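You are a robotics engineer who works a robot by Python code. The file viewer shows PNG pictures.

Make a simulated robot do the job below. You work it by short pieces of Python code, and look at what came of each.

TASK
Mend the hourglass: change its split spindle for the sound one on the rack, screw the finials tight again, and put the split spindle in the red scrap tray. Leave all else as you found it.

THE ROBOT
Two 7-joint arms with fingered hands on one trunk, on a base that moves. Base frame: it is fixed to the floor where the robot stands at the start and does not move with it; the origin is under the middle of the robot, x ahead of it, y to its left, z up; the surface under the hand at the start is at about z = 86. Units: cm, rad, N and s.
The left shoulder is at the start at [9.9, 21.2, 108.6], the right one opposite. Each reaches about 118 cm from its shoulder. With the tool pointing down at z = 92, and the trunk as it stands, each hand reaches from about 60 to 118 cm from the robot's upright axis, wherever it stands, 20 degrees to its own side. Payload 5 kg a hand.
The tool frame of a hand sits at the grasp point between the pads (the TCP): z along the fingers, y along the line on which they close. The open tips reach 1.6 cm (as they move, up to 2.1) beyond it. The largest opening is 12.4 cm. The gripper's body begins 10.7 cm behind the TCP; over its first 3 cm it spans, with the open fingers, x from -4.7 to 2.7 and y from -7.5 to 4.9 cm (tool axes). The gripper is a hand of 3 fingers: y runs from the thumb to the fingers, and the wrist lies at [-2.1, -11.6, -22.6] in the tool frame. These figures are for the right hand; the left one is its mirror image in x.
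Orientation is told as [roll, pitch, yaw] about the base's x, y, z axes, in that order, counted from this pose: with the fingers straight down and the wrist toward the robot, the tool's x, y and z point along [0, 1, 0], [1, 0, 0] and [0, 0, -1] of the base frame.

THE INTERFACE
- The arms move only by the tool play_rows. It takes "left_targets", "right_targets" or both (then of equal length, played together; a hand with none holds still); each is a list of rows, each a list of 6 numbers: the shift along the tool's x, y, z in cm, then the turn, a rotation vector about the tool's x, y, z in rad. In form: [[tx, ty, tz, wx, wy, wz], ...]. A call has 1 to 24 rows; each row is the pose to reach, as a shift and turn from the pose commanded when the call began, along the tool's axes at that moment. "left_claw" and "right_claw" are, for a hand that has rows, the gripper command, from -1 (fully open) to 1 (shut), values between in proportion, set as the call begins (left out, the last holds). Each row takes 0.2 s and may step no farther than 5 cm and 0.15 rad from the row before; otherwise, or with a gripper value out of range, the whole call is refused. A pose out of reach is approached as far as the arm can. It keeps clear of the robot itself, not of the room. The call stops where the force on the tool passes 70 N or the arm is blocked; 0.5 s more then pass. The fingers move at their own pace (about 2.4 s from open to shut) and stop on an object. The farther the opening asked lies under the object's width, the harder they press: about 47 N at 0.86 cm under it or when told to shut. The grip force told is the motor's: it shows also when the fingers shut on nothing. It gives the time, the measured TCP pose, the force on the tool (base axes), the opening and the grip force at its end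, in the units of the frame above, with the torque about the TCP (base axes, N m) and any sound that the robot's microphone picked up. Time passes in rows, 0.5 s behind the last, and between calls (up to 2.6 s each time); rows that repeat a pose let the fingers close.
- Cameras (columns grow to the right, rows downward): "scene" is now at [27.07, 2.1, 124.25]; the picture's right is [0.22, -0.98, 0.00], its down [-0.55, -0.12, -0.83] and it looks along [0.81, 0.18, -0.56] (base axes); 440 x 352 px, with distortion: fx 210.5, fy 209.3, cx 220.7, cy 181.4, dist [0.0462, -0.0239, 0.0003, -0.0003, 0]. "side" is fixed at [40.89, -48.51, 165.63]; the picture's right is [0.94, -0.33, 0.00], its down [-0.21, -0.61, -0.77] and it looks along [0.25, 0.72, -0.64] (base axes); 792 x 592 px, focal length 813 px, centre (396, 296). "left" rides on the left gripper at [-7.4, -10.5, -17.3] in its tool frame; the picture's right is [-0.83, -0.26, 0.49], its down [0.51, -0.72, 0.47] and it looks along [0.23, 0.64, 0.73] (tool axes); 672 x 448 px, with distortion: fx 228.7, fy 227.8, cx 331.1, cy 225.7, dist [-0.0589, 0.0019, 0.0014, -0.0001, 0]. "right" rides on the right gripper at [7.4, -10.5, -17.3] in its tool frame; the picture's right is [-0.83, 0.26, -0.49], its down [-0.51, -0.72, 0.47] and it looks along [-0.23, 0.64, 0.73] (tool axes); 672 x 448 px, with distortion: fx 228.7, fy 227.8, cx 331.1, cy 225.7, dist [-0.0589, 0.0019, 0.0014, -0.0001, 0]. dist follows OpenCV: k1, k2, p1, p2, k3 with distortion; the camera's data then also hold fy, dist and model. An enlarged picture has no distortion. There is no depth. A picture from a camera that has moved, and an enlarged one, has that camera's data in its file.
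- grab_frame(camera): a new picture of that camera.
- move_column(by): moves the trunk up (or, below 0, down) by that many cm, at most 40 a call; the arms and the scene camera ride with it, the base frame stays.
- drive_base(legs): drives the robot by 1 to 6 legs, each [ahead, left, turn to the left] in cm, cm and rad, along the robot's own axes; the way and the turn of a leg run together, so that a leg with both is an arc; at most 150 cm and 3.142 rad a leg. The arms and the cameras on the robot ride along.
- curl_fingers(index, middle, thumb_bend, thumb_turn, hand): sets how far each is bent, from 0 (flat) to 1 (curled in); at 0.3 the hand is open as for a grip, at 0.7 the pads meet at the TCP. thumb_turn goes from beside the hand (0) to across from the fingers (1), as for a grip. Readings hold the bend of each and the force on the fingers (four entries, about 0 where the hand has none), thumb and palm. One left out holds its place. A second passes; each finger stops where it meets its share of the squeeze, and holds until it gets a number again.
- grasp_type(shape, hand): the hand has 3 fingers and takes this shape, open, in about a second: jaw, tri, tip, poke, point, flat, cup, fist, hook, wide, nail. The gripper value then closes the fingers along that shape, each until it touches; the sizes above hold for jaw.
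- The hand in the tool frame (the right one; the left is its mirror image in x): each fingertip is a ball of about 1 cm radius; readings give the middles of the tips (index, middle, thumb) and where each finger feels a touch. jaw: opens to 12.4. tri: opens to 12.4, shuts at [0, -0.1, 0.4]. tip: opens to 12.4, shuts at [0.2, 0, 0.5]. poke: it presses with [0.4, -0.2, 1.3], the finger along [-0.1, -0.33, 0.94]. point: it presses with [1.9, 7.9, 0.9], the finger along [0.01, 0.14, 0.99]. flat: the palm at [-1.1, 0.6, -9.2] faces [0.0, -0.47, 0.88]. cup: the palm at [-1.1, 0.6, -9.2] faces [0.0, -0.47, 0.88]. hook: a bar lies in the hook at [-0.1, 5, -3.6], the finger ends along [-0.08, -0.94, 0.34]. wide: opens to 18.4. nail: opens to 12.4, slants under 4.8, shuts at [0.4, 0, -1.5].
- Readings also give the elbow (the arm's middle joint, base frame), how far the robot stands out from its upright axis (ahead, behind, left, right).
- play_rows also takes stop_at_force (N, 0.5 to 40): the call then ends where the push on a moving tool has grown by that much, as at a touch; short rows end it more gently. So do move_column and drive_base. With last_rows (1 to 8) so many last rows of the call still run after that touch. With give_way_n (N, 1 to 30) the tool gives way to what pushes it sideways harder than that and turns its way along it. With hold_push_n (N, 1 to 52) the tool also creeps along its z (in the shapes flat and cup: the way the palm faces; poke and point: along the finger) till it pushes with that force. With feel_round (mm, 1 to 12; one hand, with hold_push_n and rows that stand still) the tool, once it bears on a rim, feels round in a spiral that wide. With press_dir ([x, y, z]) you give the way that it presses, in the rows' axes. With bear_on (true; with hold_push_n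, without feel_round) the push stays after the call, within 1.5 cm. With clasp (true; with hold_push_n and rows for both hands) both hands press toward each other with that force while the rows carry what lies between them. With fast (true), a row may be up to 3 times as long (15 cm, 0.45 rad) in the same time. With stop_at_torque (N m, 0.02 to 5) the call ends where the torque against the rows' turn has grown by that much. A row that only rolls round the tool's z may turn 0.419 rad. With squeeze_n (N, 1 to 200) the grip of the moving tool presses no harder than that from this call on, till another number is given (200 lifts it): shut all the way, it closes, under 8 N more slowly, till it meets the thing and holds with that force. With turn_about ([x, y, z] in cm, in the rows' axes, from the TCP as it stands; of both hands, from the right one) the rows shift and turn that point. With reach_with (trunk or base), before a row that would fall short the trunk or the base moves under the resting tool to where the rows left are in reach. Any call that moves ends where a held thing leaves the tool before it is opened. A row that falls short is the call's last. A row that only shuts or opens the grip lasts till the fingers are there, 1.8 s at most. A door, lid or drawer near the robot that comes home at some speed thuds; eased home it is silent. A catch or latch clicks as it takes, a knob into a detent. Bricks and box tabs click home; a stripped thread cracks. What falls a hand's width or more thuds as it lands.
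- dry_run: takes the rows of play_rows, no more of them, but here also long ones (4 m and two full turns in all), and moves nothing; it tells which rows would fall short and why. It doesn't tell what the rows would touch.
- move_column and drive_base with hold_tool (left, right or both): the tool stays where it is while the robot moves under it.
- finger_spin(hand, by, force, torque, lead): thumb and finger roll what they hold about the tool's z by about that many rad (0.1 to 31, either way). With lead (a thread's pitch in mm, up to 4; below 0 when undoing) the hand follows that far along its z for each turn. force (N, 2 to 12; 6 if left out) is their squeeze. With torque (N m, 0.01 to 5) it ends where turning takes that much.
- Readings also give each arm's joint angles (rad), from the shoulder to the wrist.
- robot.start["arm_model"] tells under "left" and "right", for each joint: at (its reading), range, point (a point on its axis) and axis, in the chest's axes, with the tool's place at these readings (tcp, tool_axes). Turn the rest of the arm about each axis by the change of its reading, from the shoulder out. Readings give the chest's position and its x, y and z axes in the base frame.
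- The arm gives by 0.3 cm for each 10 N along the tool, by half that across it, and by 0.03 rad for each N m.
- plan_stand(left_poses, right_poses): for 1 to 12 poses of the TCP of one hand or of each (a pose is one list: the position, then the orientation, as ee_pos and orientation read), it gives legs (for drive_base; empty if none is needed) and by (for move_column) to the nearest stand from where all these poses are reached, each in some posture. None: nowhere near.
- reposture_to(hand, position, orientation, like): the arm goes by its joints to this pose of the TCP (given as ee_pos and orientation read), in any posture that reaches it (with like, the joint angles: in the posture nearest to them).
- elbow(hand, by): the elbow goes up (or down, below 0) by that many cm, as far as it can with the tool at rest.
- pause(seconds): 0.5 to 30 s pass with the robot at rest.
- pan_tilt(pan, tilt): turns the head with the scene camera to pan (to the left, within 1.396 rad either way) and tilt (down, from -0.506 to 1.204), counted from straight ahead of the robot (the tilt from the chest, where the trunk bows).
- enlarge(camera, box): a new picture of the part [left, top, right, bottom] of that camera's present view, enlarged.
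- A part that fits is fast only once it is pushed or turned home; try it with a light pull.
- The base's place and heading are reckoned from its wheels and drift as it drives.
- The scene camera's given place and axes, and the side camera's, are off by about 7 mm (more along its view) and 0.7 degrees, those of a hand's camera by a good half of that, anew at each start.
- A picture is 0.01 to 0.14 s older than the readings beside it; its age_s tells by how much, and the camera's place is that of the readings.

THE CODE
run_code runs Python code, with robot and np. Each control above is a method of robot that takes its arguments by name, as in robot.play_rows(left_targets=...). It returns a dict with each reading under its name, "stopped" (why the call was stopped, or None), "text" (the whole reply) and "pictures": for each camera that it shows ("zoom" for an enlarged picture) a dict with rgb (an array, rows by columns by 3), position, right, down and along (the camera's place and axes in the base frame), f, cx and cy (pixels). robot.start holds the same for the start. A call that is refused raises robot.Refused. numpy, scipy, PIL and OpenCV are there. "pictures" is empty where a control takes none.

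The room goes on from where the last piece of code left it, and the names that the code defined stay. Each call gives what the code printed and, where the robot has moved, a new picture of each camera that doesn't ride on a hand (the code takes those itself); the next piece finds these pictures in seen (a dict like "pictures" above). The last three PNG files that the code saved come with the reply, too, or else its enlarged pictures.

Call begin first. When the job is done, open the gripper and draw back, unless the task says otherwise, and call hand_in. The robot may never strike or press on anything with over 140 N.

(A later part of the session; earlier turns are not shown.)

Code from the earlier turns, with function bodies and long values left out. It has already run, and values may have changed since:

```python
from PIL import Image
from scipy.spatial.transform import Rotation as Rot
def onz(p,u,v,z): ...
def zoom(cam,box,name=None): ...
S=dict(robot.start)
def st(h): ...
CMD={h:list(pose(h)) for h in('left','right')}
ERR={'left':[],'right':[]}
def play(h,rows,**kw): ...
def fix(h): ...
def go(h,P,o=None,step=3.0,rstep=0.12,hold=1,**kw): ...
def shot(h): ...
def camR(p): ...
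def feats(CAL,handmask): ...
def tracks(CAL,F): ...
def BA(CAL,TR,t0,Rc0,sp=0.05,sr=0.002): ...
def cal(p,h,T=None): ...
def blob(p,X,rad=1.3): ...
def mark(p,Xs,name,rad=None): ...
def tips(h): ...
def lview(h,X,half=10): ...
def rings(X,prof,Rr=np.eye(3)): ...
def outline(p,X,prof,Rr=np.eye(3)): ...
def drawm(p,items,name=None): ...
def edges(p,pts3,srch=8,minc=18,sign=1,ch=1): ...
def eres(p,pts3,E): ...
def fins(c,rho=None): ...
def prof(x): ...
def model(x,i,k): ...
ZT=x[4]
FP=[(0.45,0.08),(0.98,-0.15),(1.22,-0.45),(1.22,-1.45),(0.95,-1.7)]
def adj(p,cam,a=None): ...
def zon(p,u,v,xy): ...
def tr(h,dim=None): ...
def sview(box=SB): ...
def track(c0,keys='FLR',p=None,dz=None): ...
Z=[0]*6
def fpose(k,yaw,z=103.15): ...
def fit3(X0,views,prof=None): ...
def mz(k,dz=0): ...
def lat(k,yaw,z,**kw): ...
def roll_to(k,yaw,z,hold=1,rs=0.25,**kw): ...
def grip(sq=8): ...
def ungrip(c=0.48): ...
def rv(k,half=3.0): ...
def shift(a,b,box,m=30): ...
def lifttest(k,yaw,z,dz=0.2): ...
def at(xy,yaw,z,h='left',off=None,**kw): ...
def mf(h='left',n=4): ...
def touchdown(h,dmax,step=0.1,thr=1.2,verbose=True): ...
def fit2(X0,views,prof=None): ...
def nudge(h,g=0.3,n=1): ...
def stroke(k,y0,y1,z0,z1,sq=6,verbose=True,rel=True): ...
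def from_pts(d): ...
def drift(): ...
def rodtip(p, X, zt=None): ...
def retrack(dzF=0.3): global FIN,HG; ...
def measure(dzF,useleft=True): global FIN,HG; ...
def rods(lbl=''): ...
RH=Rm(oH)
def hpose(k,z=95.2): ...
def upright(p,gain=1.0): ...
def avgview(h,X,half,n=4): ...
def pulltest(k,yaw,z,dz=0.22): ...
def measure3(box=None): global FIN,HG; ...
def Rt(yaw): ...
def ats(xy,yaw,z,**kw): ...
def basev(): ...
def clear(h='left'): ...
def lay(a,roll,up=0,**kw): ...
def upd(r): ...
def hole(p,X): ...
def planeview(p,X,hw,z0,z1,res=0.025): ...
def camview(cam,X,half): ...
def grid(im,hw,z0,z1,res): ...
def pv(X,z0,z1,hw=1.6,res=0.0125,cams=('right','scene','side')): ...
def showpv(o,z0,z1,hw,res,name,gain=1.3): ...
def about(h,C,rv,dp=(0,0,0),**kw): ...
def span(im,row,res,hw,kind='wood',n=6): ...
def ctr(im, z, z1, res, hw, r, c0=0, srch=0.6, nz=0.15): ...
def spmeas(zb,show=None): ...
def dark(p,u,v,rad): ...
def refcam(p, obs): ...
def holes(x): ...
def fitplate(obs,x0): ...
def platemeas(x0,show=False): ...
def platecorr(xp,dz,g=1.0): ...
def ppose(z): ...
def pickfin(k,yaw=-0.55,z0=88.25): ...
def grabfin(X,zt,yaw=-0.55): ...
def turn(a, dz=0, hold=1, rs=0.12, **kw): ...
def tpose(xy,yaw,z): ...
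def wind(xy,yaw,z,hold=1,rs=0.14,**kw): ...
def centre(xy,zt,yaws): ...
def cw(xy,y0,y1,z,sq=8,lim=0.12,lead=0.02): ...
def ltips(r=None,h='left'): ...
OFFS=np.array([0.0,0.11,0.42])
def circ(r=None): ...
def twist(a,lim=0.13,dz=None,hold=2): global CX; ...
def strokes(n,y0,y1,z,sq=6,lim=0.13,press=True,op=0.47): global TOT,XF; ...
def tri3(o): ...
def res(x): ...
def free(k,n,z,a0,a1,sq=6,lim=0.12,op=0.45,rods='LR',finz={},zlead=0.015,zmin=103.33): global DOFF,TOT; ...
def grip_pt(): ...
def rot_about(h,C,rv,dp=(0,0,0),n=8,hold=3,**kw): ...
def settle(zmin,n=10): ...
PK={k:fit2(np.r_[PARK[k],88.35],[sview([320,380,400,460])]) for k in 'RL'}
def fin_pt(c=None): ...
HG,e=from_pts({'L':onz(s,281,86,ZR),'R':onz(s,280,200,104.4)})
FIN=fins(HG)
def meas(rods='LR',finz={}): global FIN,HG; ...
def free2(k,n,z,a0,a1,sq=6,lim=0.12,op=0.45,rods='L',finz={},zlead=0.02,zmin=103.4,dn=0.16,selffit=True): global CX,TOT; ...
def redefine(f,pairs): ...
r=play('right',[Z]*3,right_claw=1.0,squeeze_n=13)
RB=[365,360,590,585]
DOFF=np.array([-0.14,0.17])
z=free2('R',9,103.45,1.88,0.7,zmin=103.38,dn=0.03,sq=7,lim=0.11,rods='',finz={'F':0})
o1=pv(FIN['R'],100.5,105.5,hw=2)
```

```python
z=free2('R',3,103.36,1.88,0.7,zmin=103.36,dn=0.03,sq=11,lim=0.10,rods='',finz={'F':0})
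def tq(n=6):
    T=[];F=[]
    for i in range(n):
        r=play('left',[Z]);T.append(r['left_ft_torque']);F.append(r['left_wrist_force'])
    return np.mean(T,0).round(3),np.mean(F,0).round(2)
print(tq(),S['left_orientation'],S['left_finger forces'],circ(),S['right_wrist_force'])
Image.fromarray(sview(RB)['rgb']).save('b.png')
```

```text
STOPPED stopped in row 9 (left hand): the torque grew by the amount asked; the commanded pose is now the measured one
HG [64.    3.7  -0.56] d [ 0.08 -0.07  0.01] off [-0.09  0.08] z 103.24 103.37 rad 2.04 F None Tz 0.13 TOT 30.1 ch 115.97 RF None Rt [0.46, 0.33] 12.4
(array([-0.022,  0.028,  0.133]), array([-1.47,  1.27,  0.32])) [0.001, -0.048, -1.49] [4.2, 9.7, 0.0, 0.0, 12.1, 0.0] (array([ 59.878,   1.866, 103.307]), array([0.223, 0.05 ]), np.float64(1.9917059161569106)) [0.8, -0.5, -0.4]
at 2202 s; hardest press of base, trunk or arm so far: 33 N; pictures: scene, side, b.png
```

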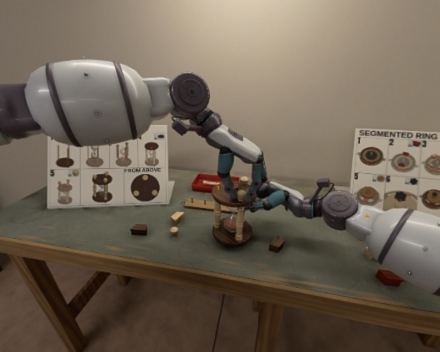

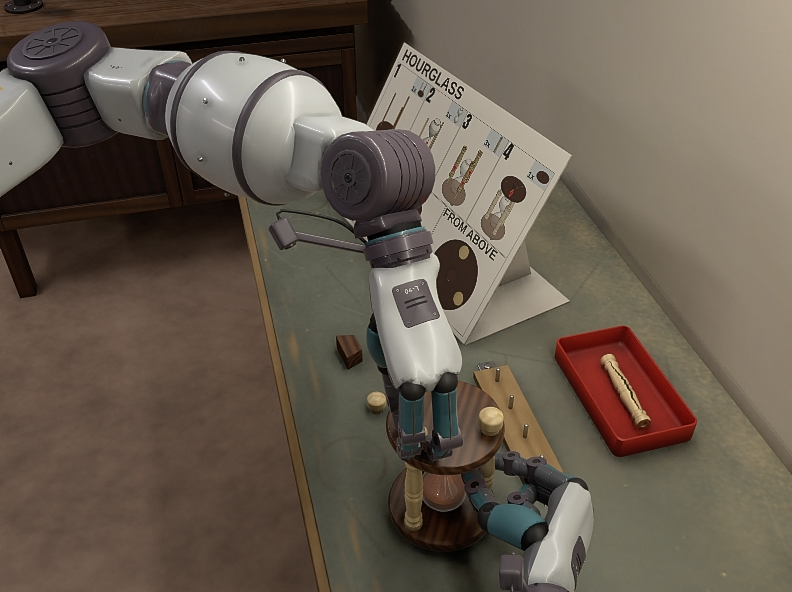

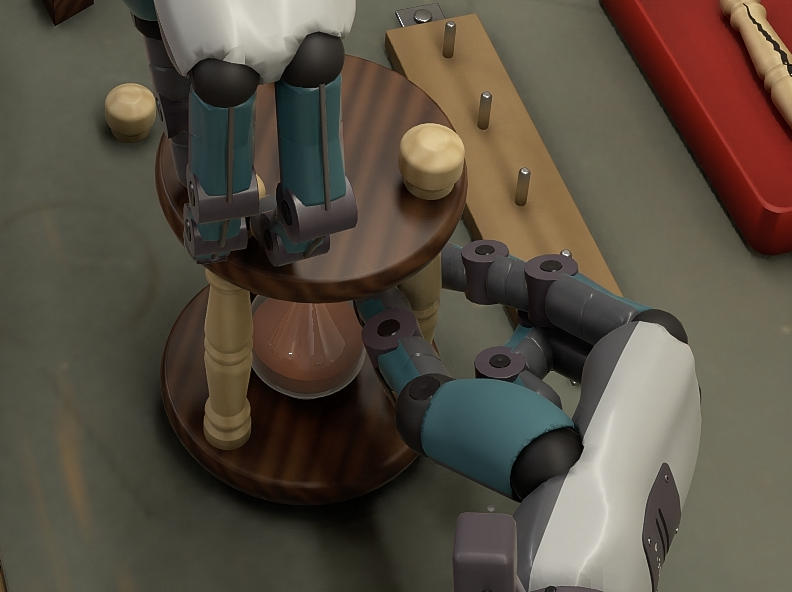

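```python
def snug(target=0.165,step=0.05,n=7,sq=18):
    r=play('left',[Z]*2,left_claw=1.0,squeeze_n=sq);T,F=tq(4);print('start',T,F)
    for i in range(n):
        if T[2]>=target: break
        Xc,c,rad=circ();P,R=CMD['left']
        r=rot_about('left',P+R@np.r_[(c+OFFS[:2])/2,0.42],[0,0,-step],n=2,hold=1);T,F=tq(4)
        print(r['left_orientation'][2],T,F,S['left_finger forces'],c.round(2),S['right_wrist_force'],S['right_finger forces'][0])
    return T
snug()
Image.fromarray(sview(RB)['rgb']).save('b.png')
```

```text
start [-0.002  0.01   0.118] [-2.38  0.92  0.05]
-1.538 [0.015 0.01  0.128] [-1.72  1.5  -0.05] [7.8, 16.9, 0.0, 0.1, 18.6, 0.1] [0.34 0.11] [0.9, -1.5, -0.6] 12.9
-1.586 [0.02  0.017 0.155] [-0.95  1.9  -0.18] [4.5, 14.3, 0.0, 0.1, 17.3, 0.0] [0.29 0.09] [0.7, -1.4, 1.1] 12.6
-1.636 [0.008 0.032 0.162] [-1.9   1.68 -0.28] [4.5, 14.5, 0.1, 0.1, 17.8, 0.1] [0.33 0.1 ] [1.5, -2.2, -0.9] 12.8
-1.683 [-0.008  0.005  0.175] [-0.1   1.27  0.25] [4.8, 16.2, 0.0, 0.1, 18.2, 0.0] [0.33 0.1 ] [0.9, -1.7, 0.0] 12.8
at 2212 s; hardest press of base, trunk or arm so far: 33 N; pictures: scene, side, b.png
```

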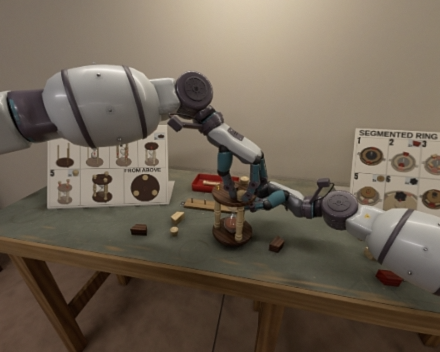

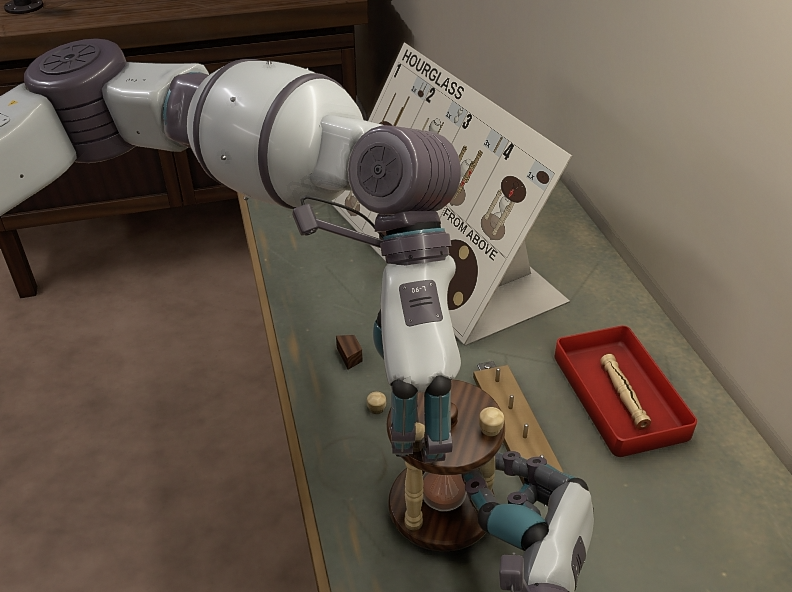

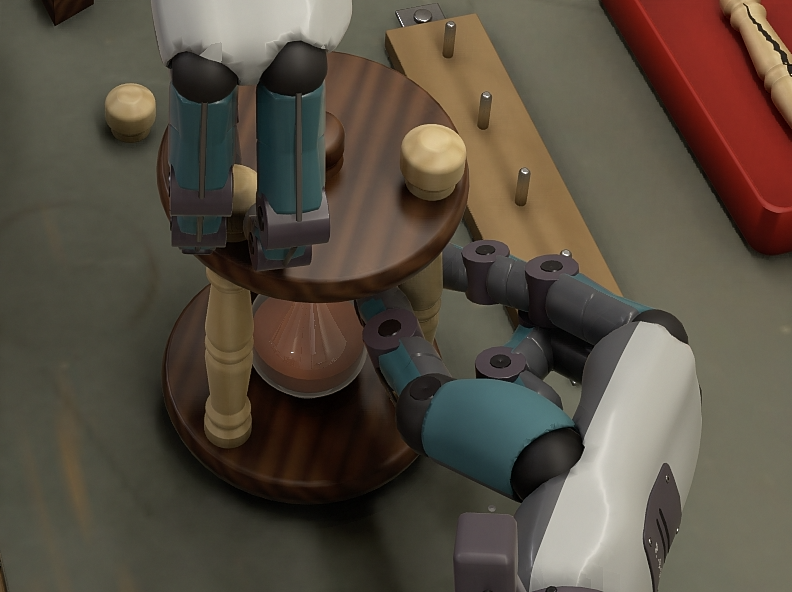

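```python
def letgo(back=0.12):
    Xc,c,rad=circ();P,R=CMD['left']
    rot_about('left',P+R@np.r_[c,0.42],[0,0,back],n=2,hold=1)
    play('left',[Z]*2,left_claw=1.0,squeeze_n=6);play('left',[Z]*4,left_claw=0.45);go('left',CMD['left'][0]+[0,0,1],step=0.5,hold=1);go('left',CMD['left'][0]+[0,0,5],step=1.5,hold=1)
letgo()
X=PK['L'];ats(X,-1.0,110,hold=1,left_claw=0.42);ats(X,-1.0,93,hold=2);nudge('left',0.4)
ats(X,-1.0,90.6,step=0.8,hold=2);nudge('left',0.3);c=lview('left',X-[0,0,0.8],3.5)
X2=fit2(X+[0,0,0.1],[c]);print(X,X2,S['right_finger forces'],S['right_elbow'])
Image.fromarray(drawm(c,[(X2,FP)])).save('a.png');s,e,d=meas('L',{'F':0,'R':0});print(HG,e,FIN)
Image.fromarray(s['rgb']).save('b.png')
```

```text
[61.941 21.274 88.35 ] [61.745 21.475 88.45 ] [12.4, 0.1, 0.0, 0.0, 11.8, 0.0] [29.69, -53.11, 99.33]
[64.089  3.767 -0.577] 0.008643804772617614 {'F': array([ 67.97 ,   1.244, 103.932]), 'L': array([ 64.334,   8.389, 103.932]), 'R': array([ 59.964,   1.668, 103.932])}
at 2222 s; hardest press of base, trunk or arm so far: 33 N; pictures: scene, side, a.png, b.png
```

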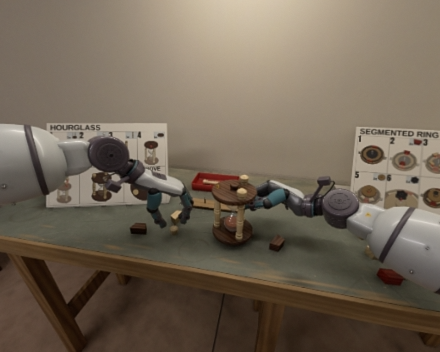

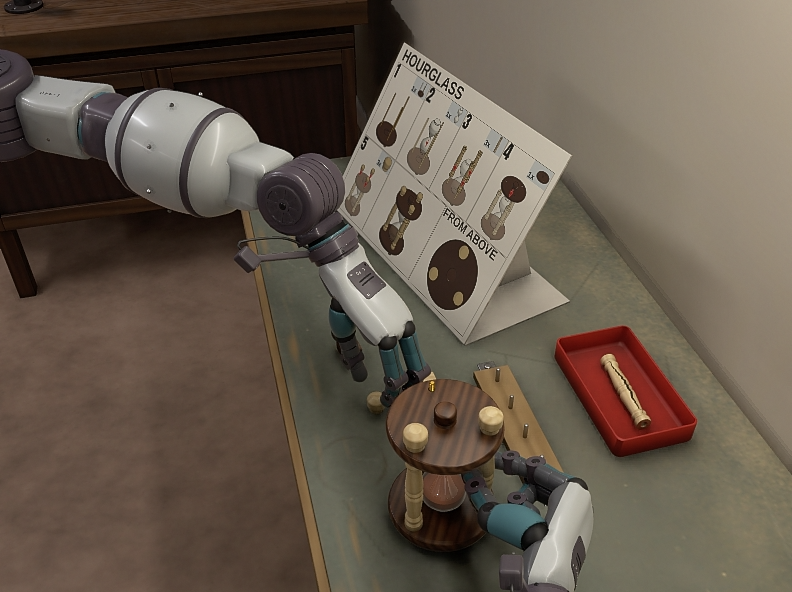

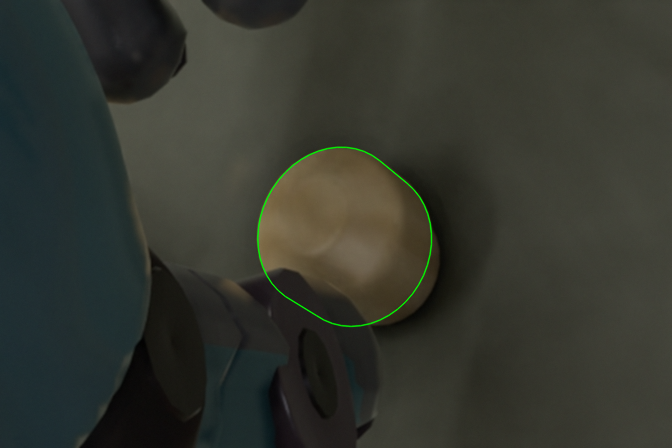

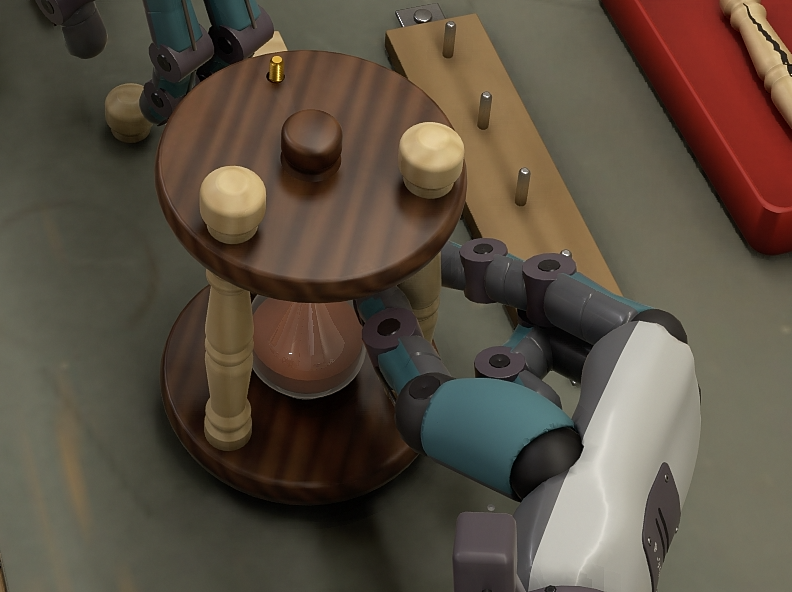

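```python
X=np.r_[61.77,21.46,88.45]
r=ats(X,-1.0,87.8,step=0.6,hold=3);print(ERR['left'][-1][:3],r.get('left_mean force'),r['left_finger forces'])
r=grip(8);r=play('left',[Z]*2);print(circ(r),r['left_finger forces'],r.get('left_touch'),r.get('left_mean force'))
ats(X,-1.0,88.8,step=0.25);ats(X,-1.0,109,step=2.5)
yL=HG[2]+2.094-1.2;print(yL)
ats(FIN['L'],yL,108,hold=2);nudge('left',0.4)
CF=np.mean([circ(play('left',[Z]))[1] for i in range(4)],0);print(CF)
r=rot_about('left',fin_pt(),[0,0,0],dp=np.r_[FIN['L'][:2]+DOFF,105.2]-fin_pt(),n=5,hold=3);print(circ(r),r['left_finger forces'],ERR['left'][-1][:3])
o1=pv(FIN['L'],101,107,hw=2); showpv(o1,101,107,2,0.0125,'a.png');print([o[1] for o in o1])
```

```text
[ 0.011 -0.15  -0.234] [0.11, -0.01, -0.38] [0.0, 0.0, 0.0, 0.0, 0.0, 0.0]
(array([61.733, 21.115, 87.563]), array([-0.147,  0.247]), np.float64(2.0080225883251406)) [3.4, 3.4, 0.0, 0.0, 5.8, 0.0] [[-0.84, 1.24, 0.52], [0.81, 1.3, 0.42], [0.04, -0.94, 0.4]] [-0.09, 0.18, -0.11]
0.3174424204171806
[-0.096  0.161]
(array([ 64.265,   8.557, 105.058]), array([-0.096,  0.161]), np.float64(1.9849263217853599)) [4.3, 3.1, 0.0, 0.1, 4.1, 0.0] [ 0.068 -0.003 -0.072]
[array([ 0.993, -0.122,  0.   ]), array([ 0.132, -0.991,  0.   ]), array([ 0.925, -0.38 ,  0.   ])]
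at 2237 s; hardest press of base, trunk or arm so far: 33 N; pictures: scene, side, a.png
```

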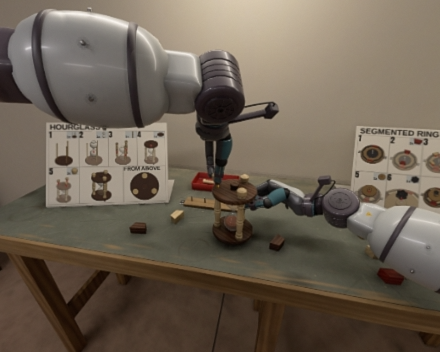

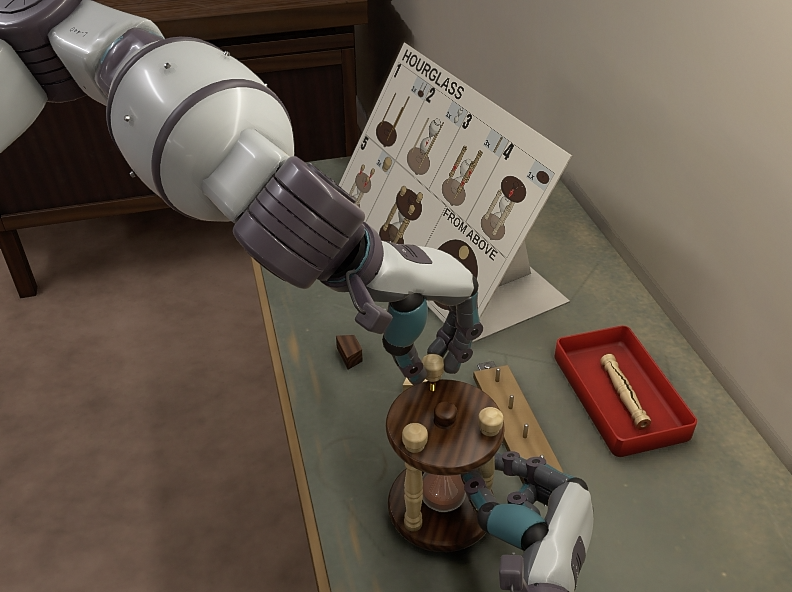

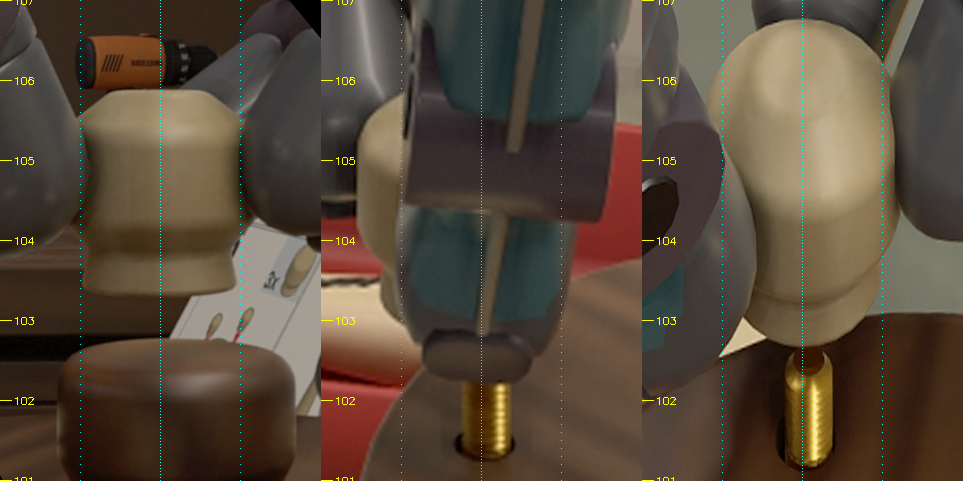

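```python
r=rot_about('left',fin_pt(),[0,0,0],dp=[-0.1,-0.36,-0.3],n=3,hold=3);print(circ(r),ERR['left'][-1][:3])
o1=pv(FIN['L'],101,107,hw=2); showpv(o1,101,107,2,0.0125,'a.png')
```

```text
(array([ 64.145,   8.217, 104.878]), array([-0.096,  0.161]), np.float64(1.9849263217853599)) [0.048 0.017 0.048]
at 2238 s; hardest press of base, trunk or arm so far: 33 N; pictures: scene, side, a.png
```

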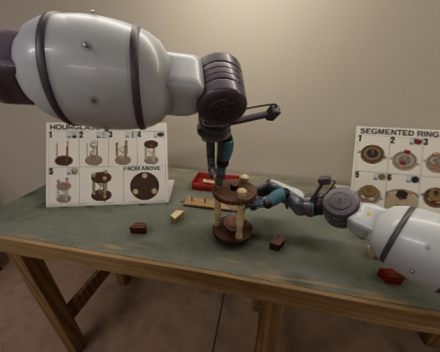

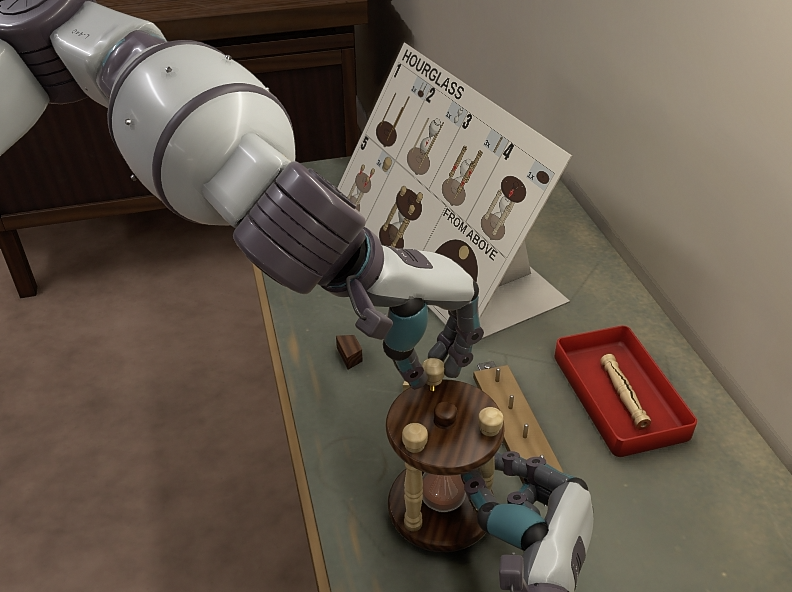

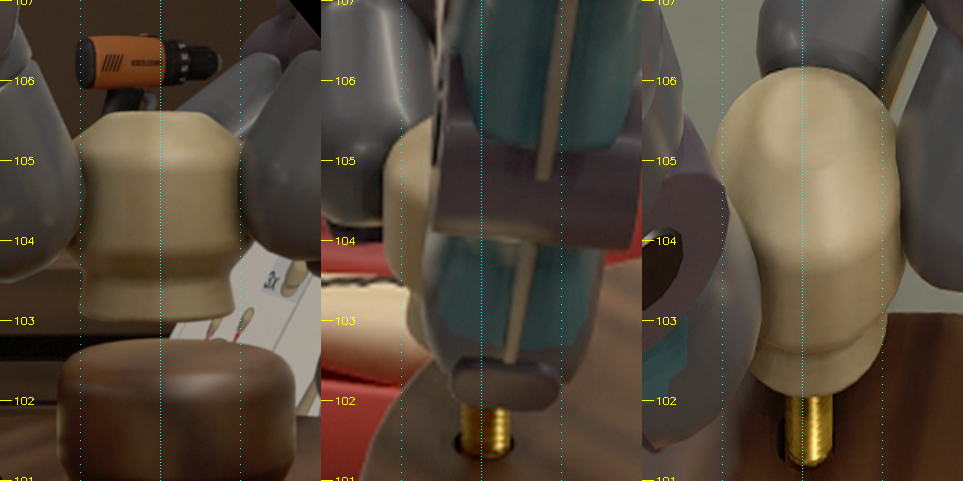

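```python
r=rot_about('left',fin_pt(),[0,0,0],dp=[0,0,-0.25],n=2,hold=2)
ok=touchdown('left',1.3,0.1,thr=1.3);print(circ(),fin_pt())
o1=pv(FIN['L'],101,107,hw=2); showpv(o1,101,107,2,0.0125,'a.png')
if ok and fin_pt()[2]<104.1:
    CX=fin_pt();r=turn(0.45,0.02,hold=1,rs=0.1);print(r.get('left_wrist_force'))
    r=turn(-1.12,-0.06,hold=3,rs=0.1,stop_at_torque=0.12);print(r.get('left_mean force'),r['left_ft_torque'],circ(r))
    r=turn(0,0.35,hold=5);print('pull',r.get('left_mean force'))
    r=turn(0,-0.25,hold=4);print('back',r.get('left_mean force'),circ(r))
    o1=pv(FIN['L'],101,107,hw=2); showpv(o1,101,107,2,0.0125,'b.png')
```

```text
104.96 [-0.03  0.22  0.18] | 104.86 [-0.08  0.07 -0.03] | 104.76 [-0.01  0.05 -0.51] | 104.66 [ 0.08  0.16 -0.43] | 104.56 [-0.18  0.03 -0.21] | 104.46 [-0.08  0.69 -0.35] | 104.36 [-0.57  0.94 -0.19] | 104.26 [-0.74  1.17 -0.32] | 104.16 [-0.16  0.91 -0.58] | 104.06 [-0.34  0.42  1.55] | touch
(array([ 64.13 ,   8.151, 103.745]), array([-0.134,  0.168]), np.float64(1.9835675707510483)) [ 64.094   8.199 103.65 ]
[-0.3, -1.3, 0.1]
[0.08, 0.2, 0.38] [-0.03, 0.0, 0.01] (array([ 64.307,   8.438, 103.598]), array([0.093, 0.236]), np.float64(1.9958429199892869))
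pull [-0.1, -1.16, -3.81]
back [1.12, 0.8, 0.84] (array([ 64.252,   8.379, 103.667]), array([-0.022,  0.176]), np.float64(1.9964670598764298))
at 2259 s; hardest press of base, trunk or arm so far: 33 N; pictures: scene, side, a.png, b.png
```

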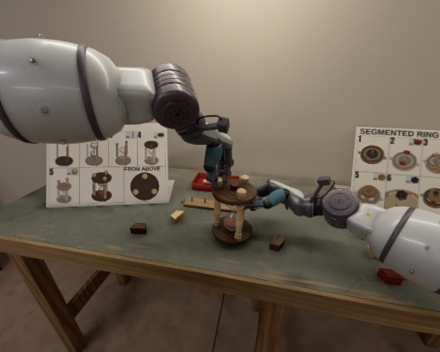

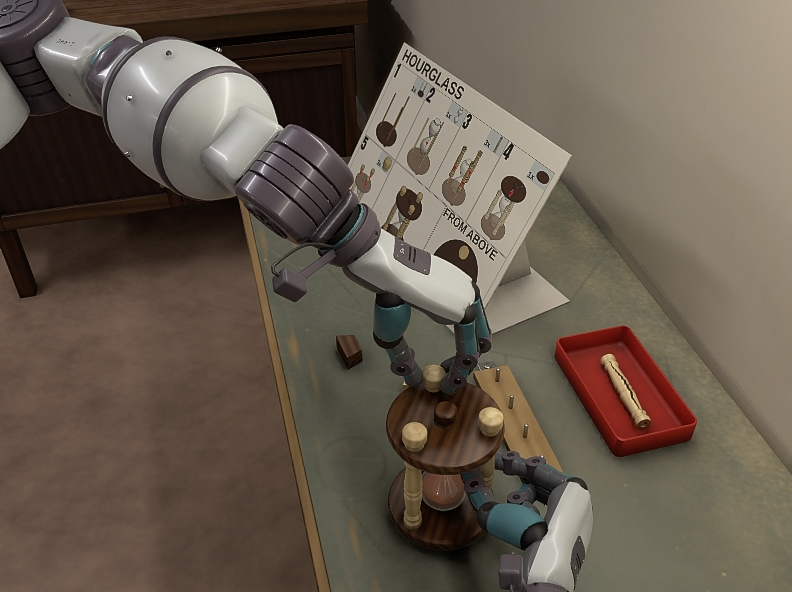

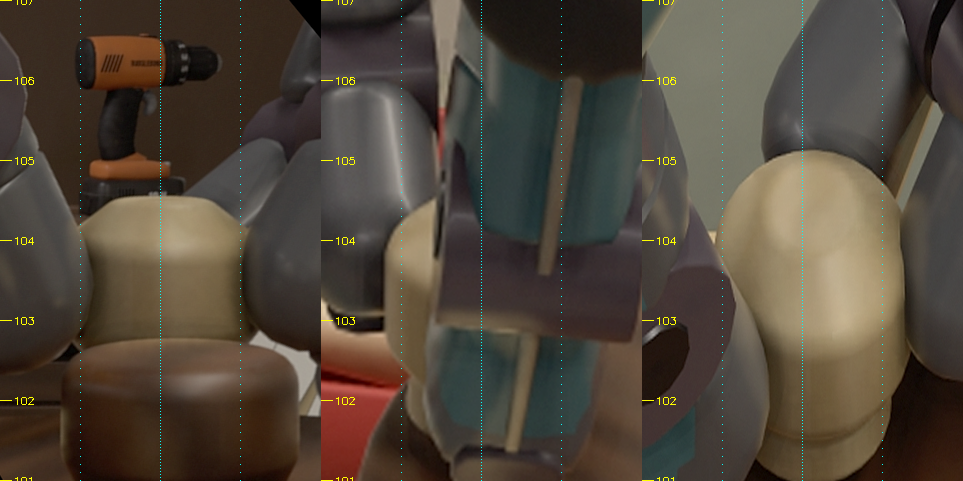

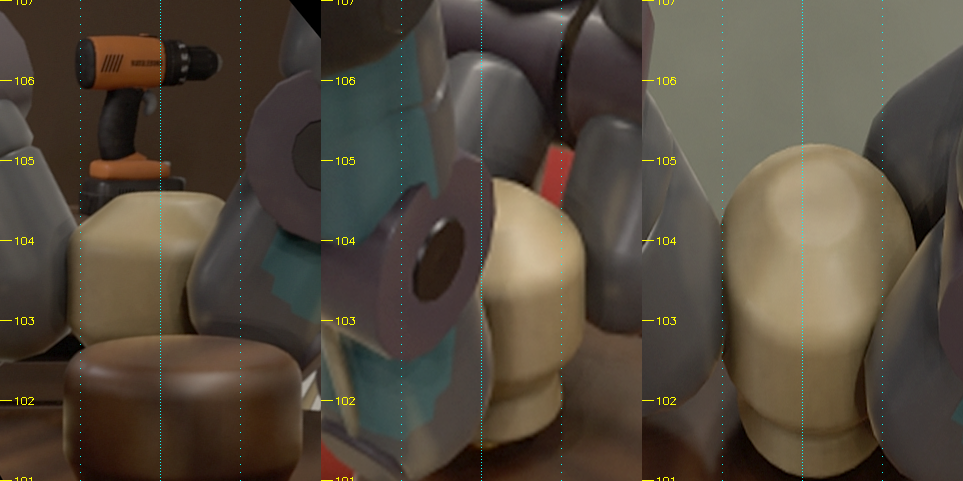

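```python
play('left',[Z]*4,left_claw=0.45);go('left',CMD['left'][0]+[0,0,0.9],hold=1)
TOT=1.1;DOFF=np.array([-0.14,0.03]);BIAS=np.zeros(3)
z=free2('L',5,103.75,-0.68,-1.88,zmin=103.38,dn=0.03,sq=7,lim=0.11,rods='',finz={'F':0,'R':0},selffit=False)
print(z);Image.fromarray(sview(RB)['rgb']).save('b.png')
```

```text
HG [64.18  3.78 -0.61] d [ 0.09  0.01 -0.03] off [-0.26  0.08] z 103.85 103.76 rad 2.03 F [0.41, -0.44, 1.48] Tz 0.04 TOT 2.3 ch 115.45 RF [-0.34, -0.54, -0.39] Rt [0.33, 0.34] 11.8
HG [64.22  3.88 -0.62] d [ 0.03  0.1  -0.02] off [-0.16 -0.01] z 103.5 103.39 rad 2.02 F [1.56, -0.94, 0.34] Tz 0.0 TOT 3.5 ch 115.24 RF [-0.51, 1.11, 0.54] Rt [0.32, 0.38] 12.1
HG [64.32  3.87 -0.64] d [ 0.1  -0.01 -0.02] off [-0.09 -0.02] z 103.69 103.66 rad 2.08 F [0.24, -0.2, 1.27] Tz 0.0 TOT 4.7 ch 115.45 RF [-0.32, 0.14, -1.8] Rt [0.27, 0.26] 12.0
HG [64.36  3.83 -0.67] d [ 0.05 -0.04 -0.03] off [-0.12 -0.01] z 103.62 103.56 rad 2.04 F [0.59, 0.18, 0.39] Tz 0.06 TOT 5.9 ch 115.6 RF [0.36, 0.18, -0.41] Rt [0.33, 0.21] 12.1
HG [64.45  3.8  -0.68] d [ 0.08 -0.02 -0.01] off [-0.26  0.05] z 103.64 103.65 rad 2.11 F [0.61, -1.46, 0.28] Tz 0.07 TOT 7.1 ch 114.99 RF [-0.4, 1.21, -0.2] Rt [0.29, 0.02] 11.3
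103.63
at 2317 s; hardest press of base, trunk or arm so far: 33 N; pictures: scene, side, b.png
```

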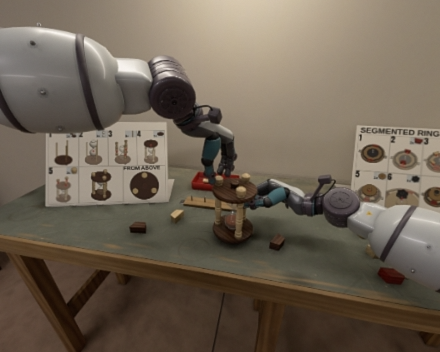

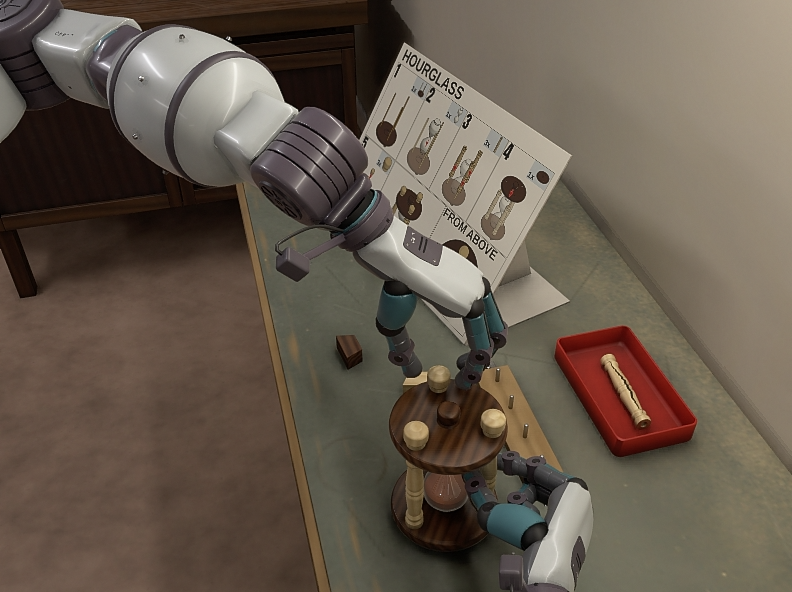

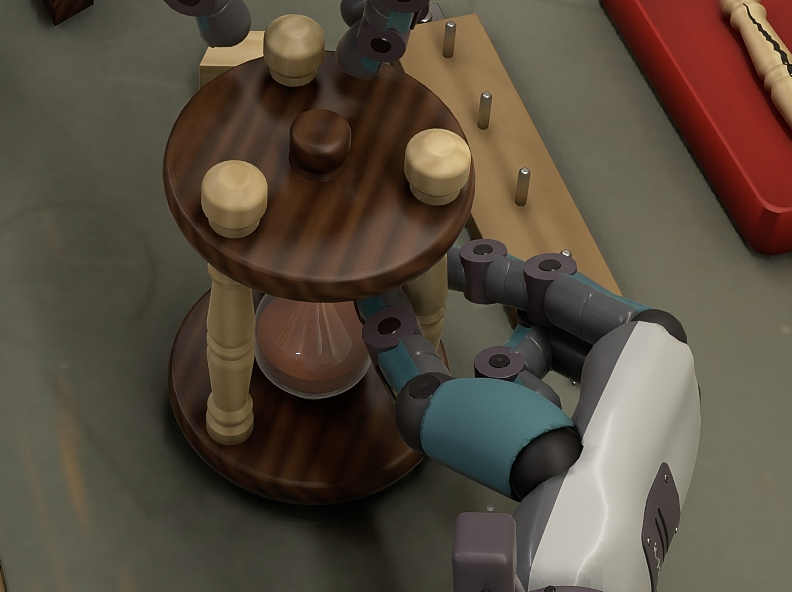

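```python
HK='F'
def rehold(finz={'F':0,'R':0},sq=13):
    play('right',[Z]*2,right_claw=1.0,squeeze_n=5);play('right',[Z]*4,right_claw=0.52)
    s,e,d=meas('',finz)
    r=go('right',hpose(HK),RH,step=0.2,hold=2);nudge('right',0.4);r=go('right',hpose(HK),RH,hold=2)
    r=play('right',[Z]*4,right_claw=1.0,squeeze_n=5);r=play('right',[Z]*3,right_claw=1.0,squeeze_n=sq)
    print('rehold',HG.round(2),round(e,2),r.get('right_touch'),r.get('right_mean force'),r['right_elbow'])
def hold_dev():
    t=[t[2] for t in (S.get('right_touch') or []) if t]
    return abs(np.mean(t)-0.43) if len(t)==2 else 0
rehold()
redefine(free2,[("        go('left',CMD['left'][0]+[0,0,0.9],hold=1)\n","        go('left',CMD['left'][0]+[0,0,0.9],hold=1)\n        if HOLD and hold_dev()>0.2: rehold()\n")])
BIAS=np.array([0.03,-0.06,0]);DOFF=np.array([-0.18,0.02])
z=free2('L',7,103.62,-0.68,-1.88,zmin=103.38,dn=0.05,sq=7,lim=0.11,rods='',finz={'F':0,'R':0},selffit=False)
print(z);Image.fromarray(sview(RB)['rgb']).save('b.png')
```

```text
rehold [64.4   3.64 -0.65] 0.01 [[0.35, 0.48, 0.44], None, [-0.07, -1.25, 0.31]] [0.26, 0.39, 0.01] [29.41, -52.98, 98.8]
HG [64.43  3.57 -0.66] d [ 0.03 -0.07 -0.  ] off [-0.28 -0.06] z 103.58 103.48 rad 2.11 F [0.42, -0.63, 0.1] Tz 0.03 TOT 8.3 ch 115.48 RF [-0.29, 0.19, -0.36] Rt [0.45, 0.26] 11.9
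HG [64.42  3.53 -0.65] d [-0.02 -0.04  0.01] off [-0.01 -0.12] z 103.58 103.61 rad 2.11 F [0.58, 0.89, 2.22] Tz 0.01 TOT 9.5 ch 115.54 RF [-0.57, -1.26, 0.28] Rt [0.46, 0.26] 12.4
HG [64.5   3.45 -0.65] d [ 0.08 -0.09  0.  ] off [-0.15 -0.06] z 103.54 103.49 rad 2.02 F [0.31, 1.52, 0.32] Tz -0.01 TOT 10.7 ch 115.28 RF [0.39, -1.22, 0.2] Rt [0.35, 0.2] 11.7
HG [64.51  3.48 -0.65] d [ 0.01  0.03 -0.01] off [-0.15 -0.08] z 103.26 103.5 rad 2.05 F [1.01, 0.34, 0.18] Tz 0.02 TOT 11.9 ch 115.47 RF [-0.11, -0.3, 0.71] Rt [0.34, 0.29] 12.3
HG [64.56  3.49 -0.67] d [ 0.05  0.01 -0.01] off [-0.06 -0.05] z 103.59 103.62 rad 2.1 F [0.26, 0.7, 0.07] Tz 0.02 TOT 13.1 ch 115.05 RF [-0.39, -0.6, 0.19] Rt [0.3, 0.2] 11.7
HG [64.66  3.42 -0.67] d [ 0.09 -0.06 -0.01] off [-0.04 -0.04] z 103.39 103.43 rad 2.07 F [0.64, 1.79, 1.44] Tz 0.02 TOT 14.3 ch 115.48 RF [-0.12, -1.57, 0.0] Rt [0.27, 0.24] 10.8
HG [64.7   3.44 -0.68] d [ 0.04  0.02 -0.01] off [-0.41  0.05] z 103.34 103.25 rad 2.03 F [0.75, 1.24, 0.92] Tz 0.02 TOT 15.5 ch 115.2 RF [-0.24, -0.91, 0.1] Rt [0.32, 0.18] 11.6
103.452
at 2402 s; hardest press of base, trunk or arm so far: 33 N; pictures: scene, side, b.png
```

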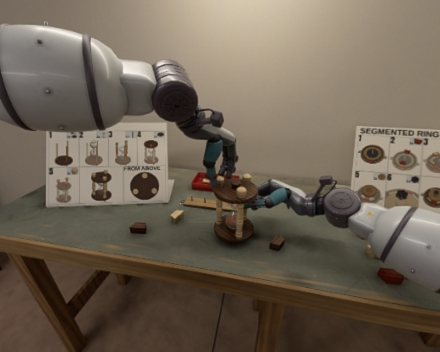

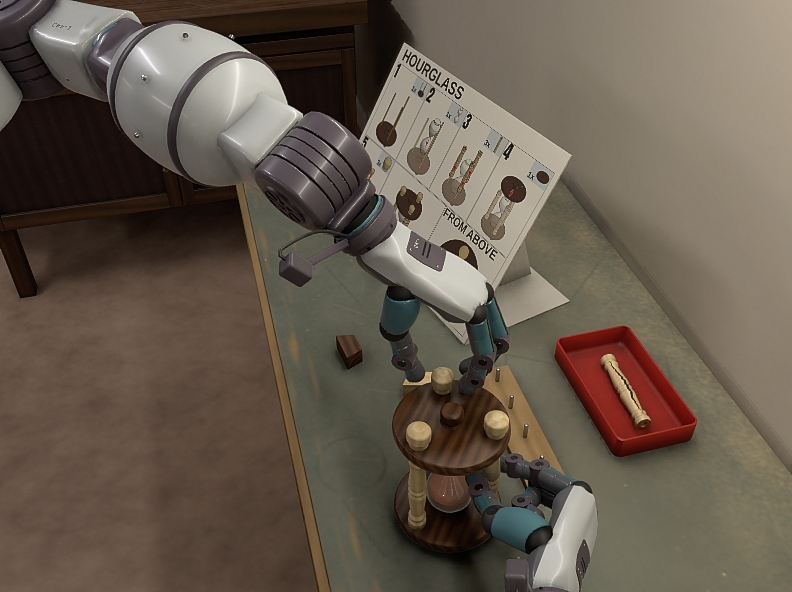

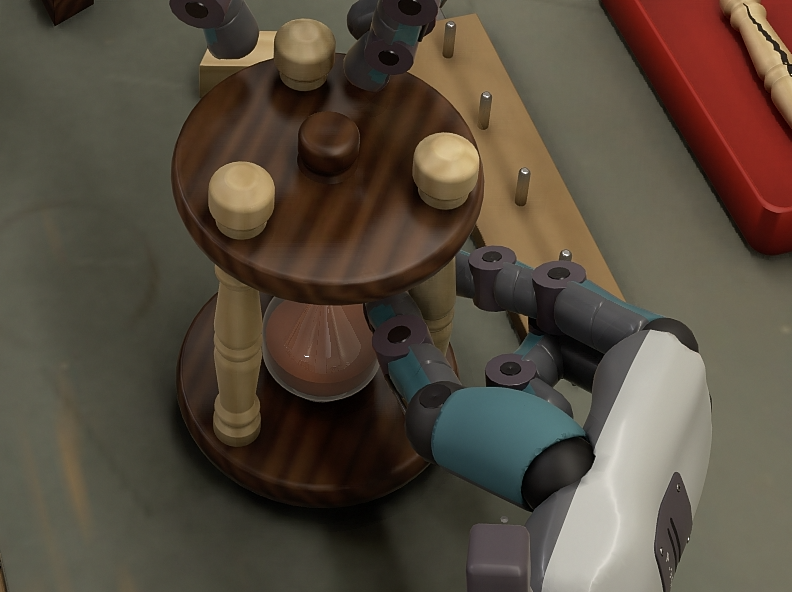

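```python
BIAS=np.array([0.06,0.02,0]);DOFF=np.array([-0.15,0.0])
z=free2('L',10,103.48,-0.68,-1.88,zmin=103.38,dn=0.05,sq=7,lim=0.11,rods='',finz={'F':0,'R':0},selffit=False)
print(z);o1=pv(FIN['L'],100.5,105.5,hw=2); showpv(o1,100.5,105.5,2,0.0125,'a.png');Image.fromarray(sview(RB)['rgb']).save('b.png')
```

```text
HG [64.68  3.42 -0.68] d [-0.02 -0.02  0.01] off [-0.07 -0.03] z 103.38 103.28 rad 2.08 F [0.38, 0.61, 0.6] Tz 0.02 TOT 16.7 ch 115.45 RF [0.14, 0.58, 0.02] Rt [0.3, 0.23] 11.3
STOPPED stopped in row 11 (right hand): the held thing left the tool; the commanded pose is now the measured one
numpy/_core/fromnumeric.py:3860: RuntimeWarning: Mean of empty slice.
  return _methods._mean(a, axis=axis, dtype=dtype,
numpy/_core/_methods.py:144: RuntimeWarning: invalid value encountered in scalar divide
  ret = ret.dtype.type(ret / rcount)
Traceback (most recent call last):
  File "code156", line 2, in <module>
    z=free2('L',10,103.48,-0.68,-1.88,zmin=103.38,dn=0.05,sq=7,lim=0.11,rods='',finz={'F':0,'R':0},selffit=False)
  File "code46", line 3, in nudge
    e=g*np.mean(ERR[h][-n:],0);CMD[h]=[CMD[h][0]+e[:3],Rot.from_rotvec(e[3:]).as_matrix()@CMD[h][1]];return e
                                                 ~^^^^
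IndexError: invalid index to scalar variable.
at 2416 s; hardest press of base, trunk or arm so far: 33 N; pictures: scene, side, 2578_zoom.png
```

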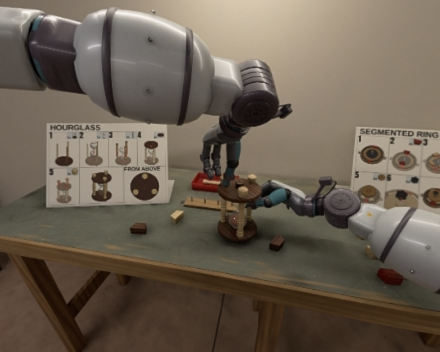

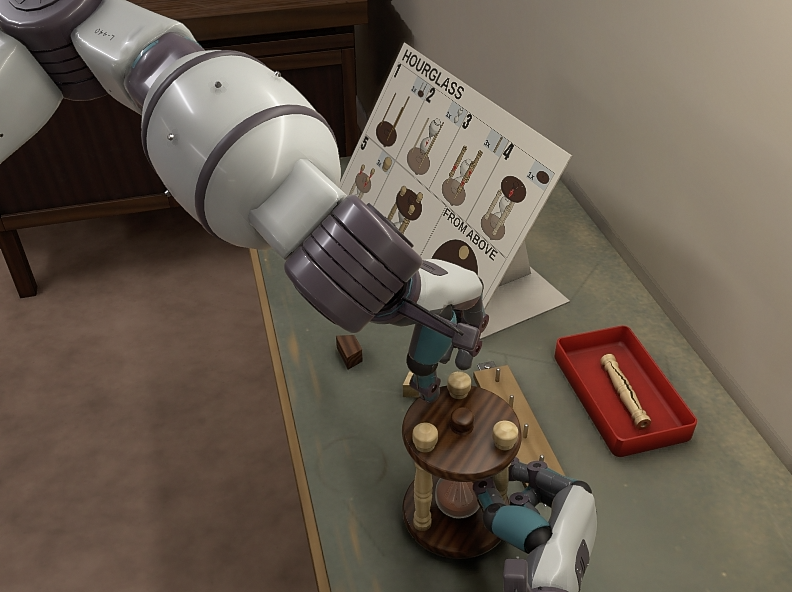

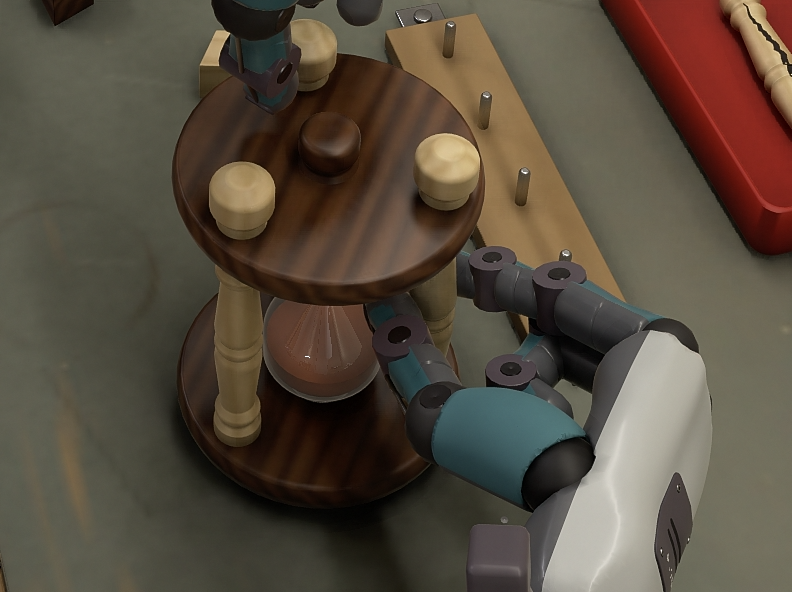

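```python
print(S['right_fingertips'],S['right_finger forces'],S.get('right_touch'),S['right_wrist_force'],S['left_finger forces'],S['left_wrist_force'])
s=sview(RB);c=lview('right',np.r_[FIN['F'][:2],95.2],7);b=zoom('scene',[200,160,290,255])
```

```text
[[0.45, 0.51, 0.34], [-1.32, -0.48, -6.82], [0.17, -1.26, 0.24]] [0.4, 0.1, 0.1, 0.0, 4.4, 0.0] [[0.45, 0.59, -1.55], None, [0.09, -0.87, -0.65]] [-1.4, 0.9, -0.1] [0.0, 0.0, 0.0, 0.0, 0.0, 0.0] [0.1, -0.5, -0.3]
at 2416 s; hardest press of base, trunk or arm so far: 33 N; pictures: 2587_zoom.png, 2589_zoom.png, 2590_zoom.png
```

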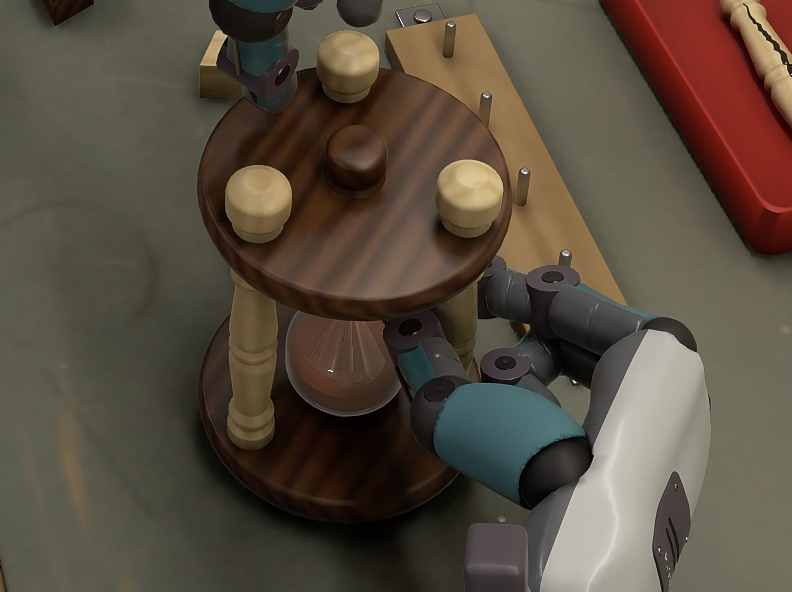

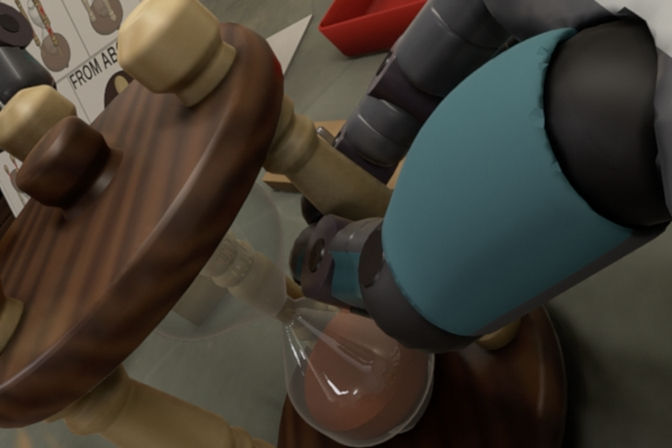

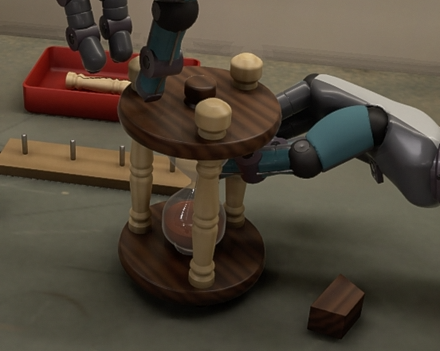

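```python
def nudge(h,g=0.3,n=1):
    if not ERR[h]: return np.zeros(6)
    e=g*np.mean(ERR[h][-n:],0);CMD[h]=[CMD[h][0]+e[:3],Rot.from_rotvec(e[3:]).as_matrix()@CMD[h][1]];return e
go('left',CMD['left'][0]+[0,0,3],step=0.8,hold=1)
r=play('right',[Z]*6,right_claw=0.62,squeeze_n=5);print(r['right_fingertips'],r['right_finger forces'],r.get('right_mean force'))
r=go('right',CMD['right'][0]-RH[:,2]*1.3,step=0.2,hold=2);print(r['right_fingertips'],r['right_finger forces'],r.get('right_mean force'))
r=play('right',[Z]*4,right_claw=0.5);print(r['right_finger forces'])
s=sview(RB);Image.fromarray(s['rgb']).save('a.png')
HG,e=from_pts({'F':onz(s,470,178,ZT),'R':onz(s,259,184,ZT)}); FIN=fins(HG); print(HG,e)
s,e,d=meas('',{'F':0,'R':0,'L':0.2});print(HG,e,FIN)
```

```text
[[0.15, 2.22, 0.55], [-1.32, -0.51, -5.69], [-0.03, -2.32, 0.38]] [0.0, 0.0, 0.0, 0.1, 0.3, 0.0] [-0.11, -0.01, 0.26]
[[0.15, 2.22, 0.55], [-1.32, -0.51, -5.69], [-0.03, -2.32, 0.38]] [0.1, 0.0, 0.0, 0.0, 0.1, 0.0] [-0.3, -0.19, 0.27]
[0.1, 0.0, 0.0, 0.0, 0.0, 0.0]
[65.351  2.326 -0.82 ] [ 0.038 -0.012 -0.038  0.012]
[65.401  2.379 -0.822] 0.042651612744205813 {'F': array([ 68.554,  -1.01 , 103.932]), 'L': array([ 66.76 ,   6.804, 103.932]), 'R': array([ 60.89 ,   1.344, 103.932])}
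at 2422 s; hardest press of base, trunk or arm so far: 33 N; pictures: scene, side, a.png
```

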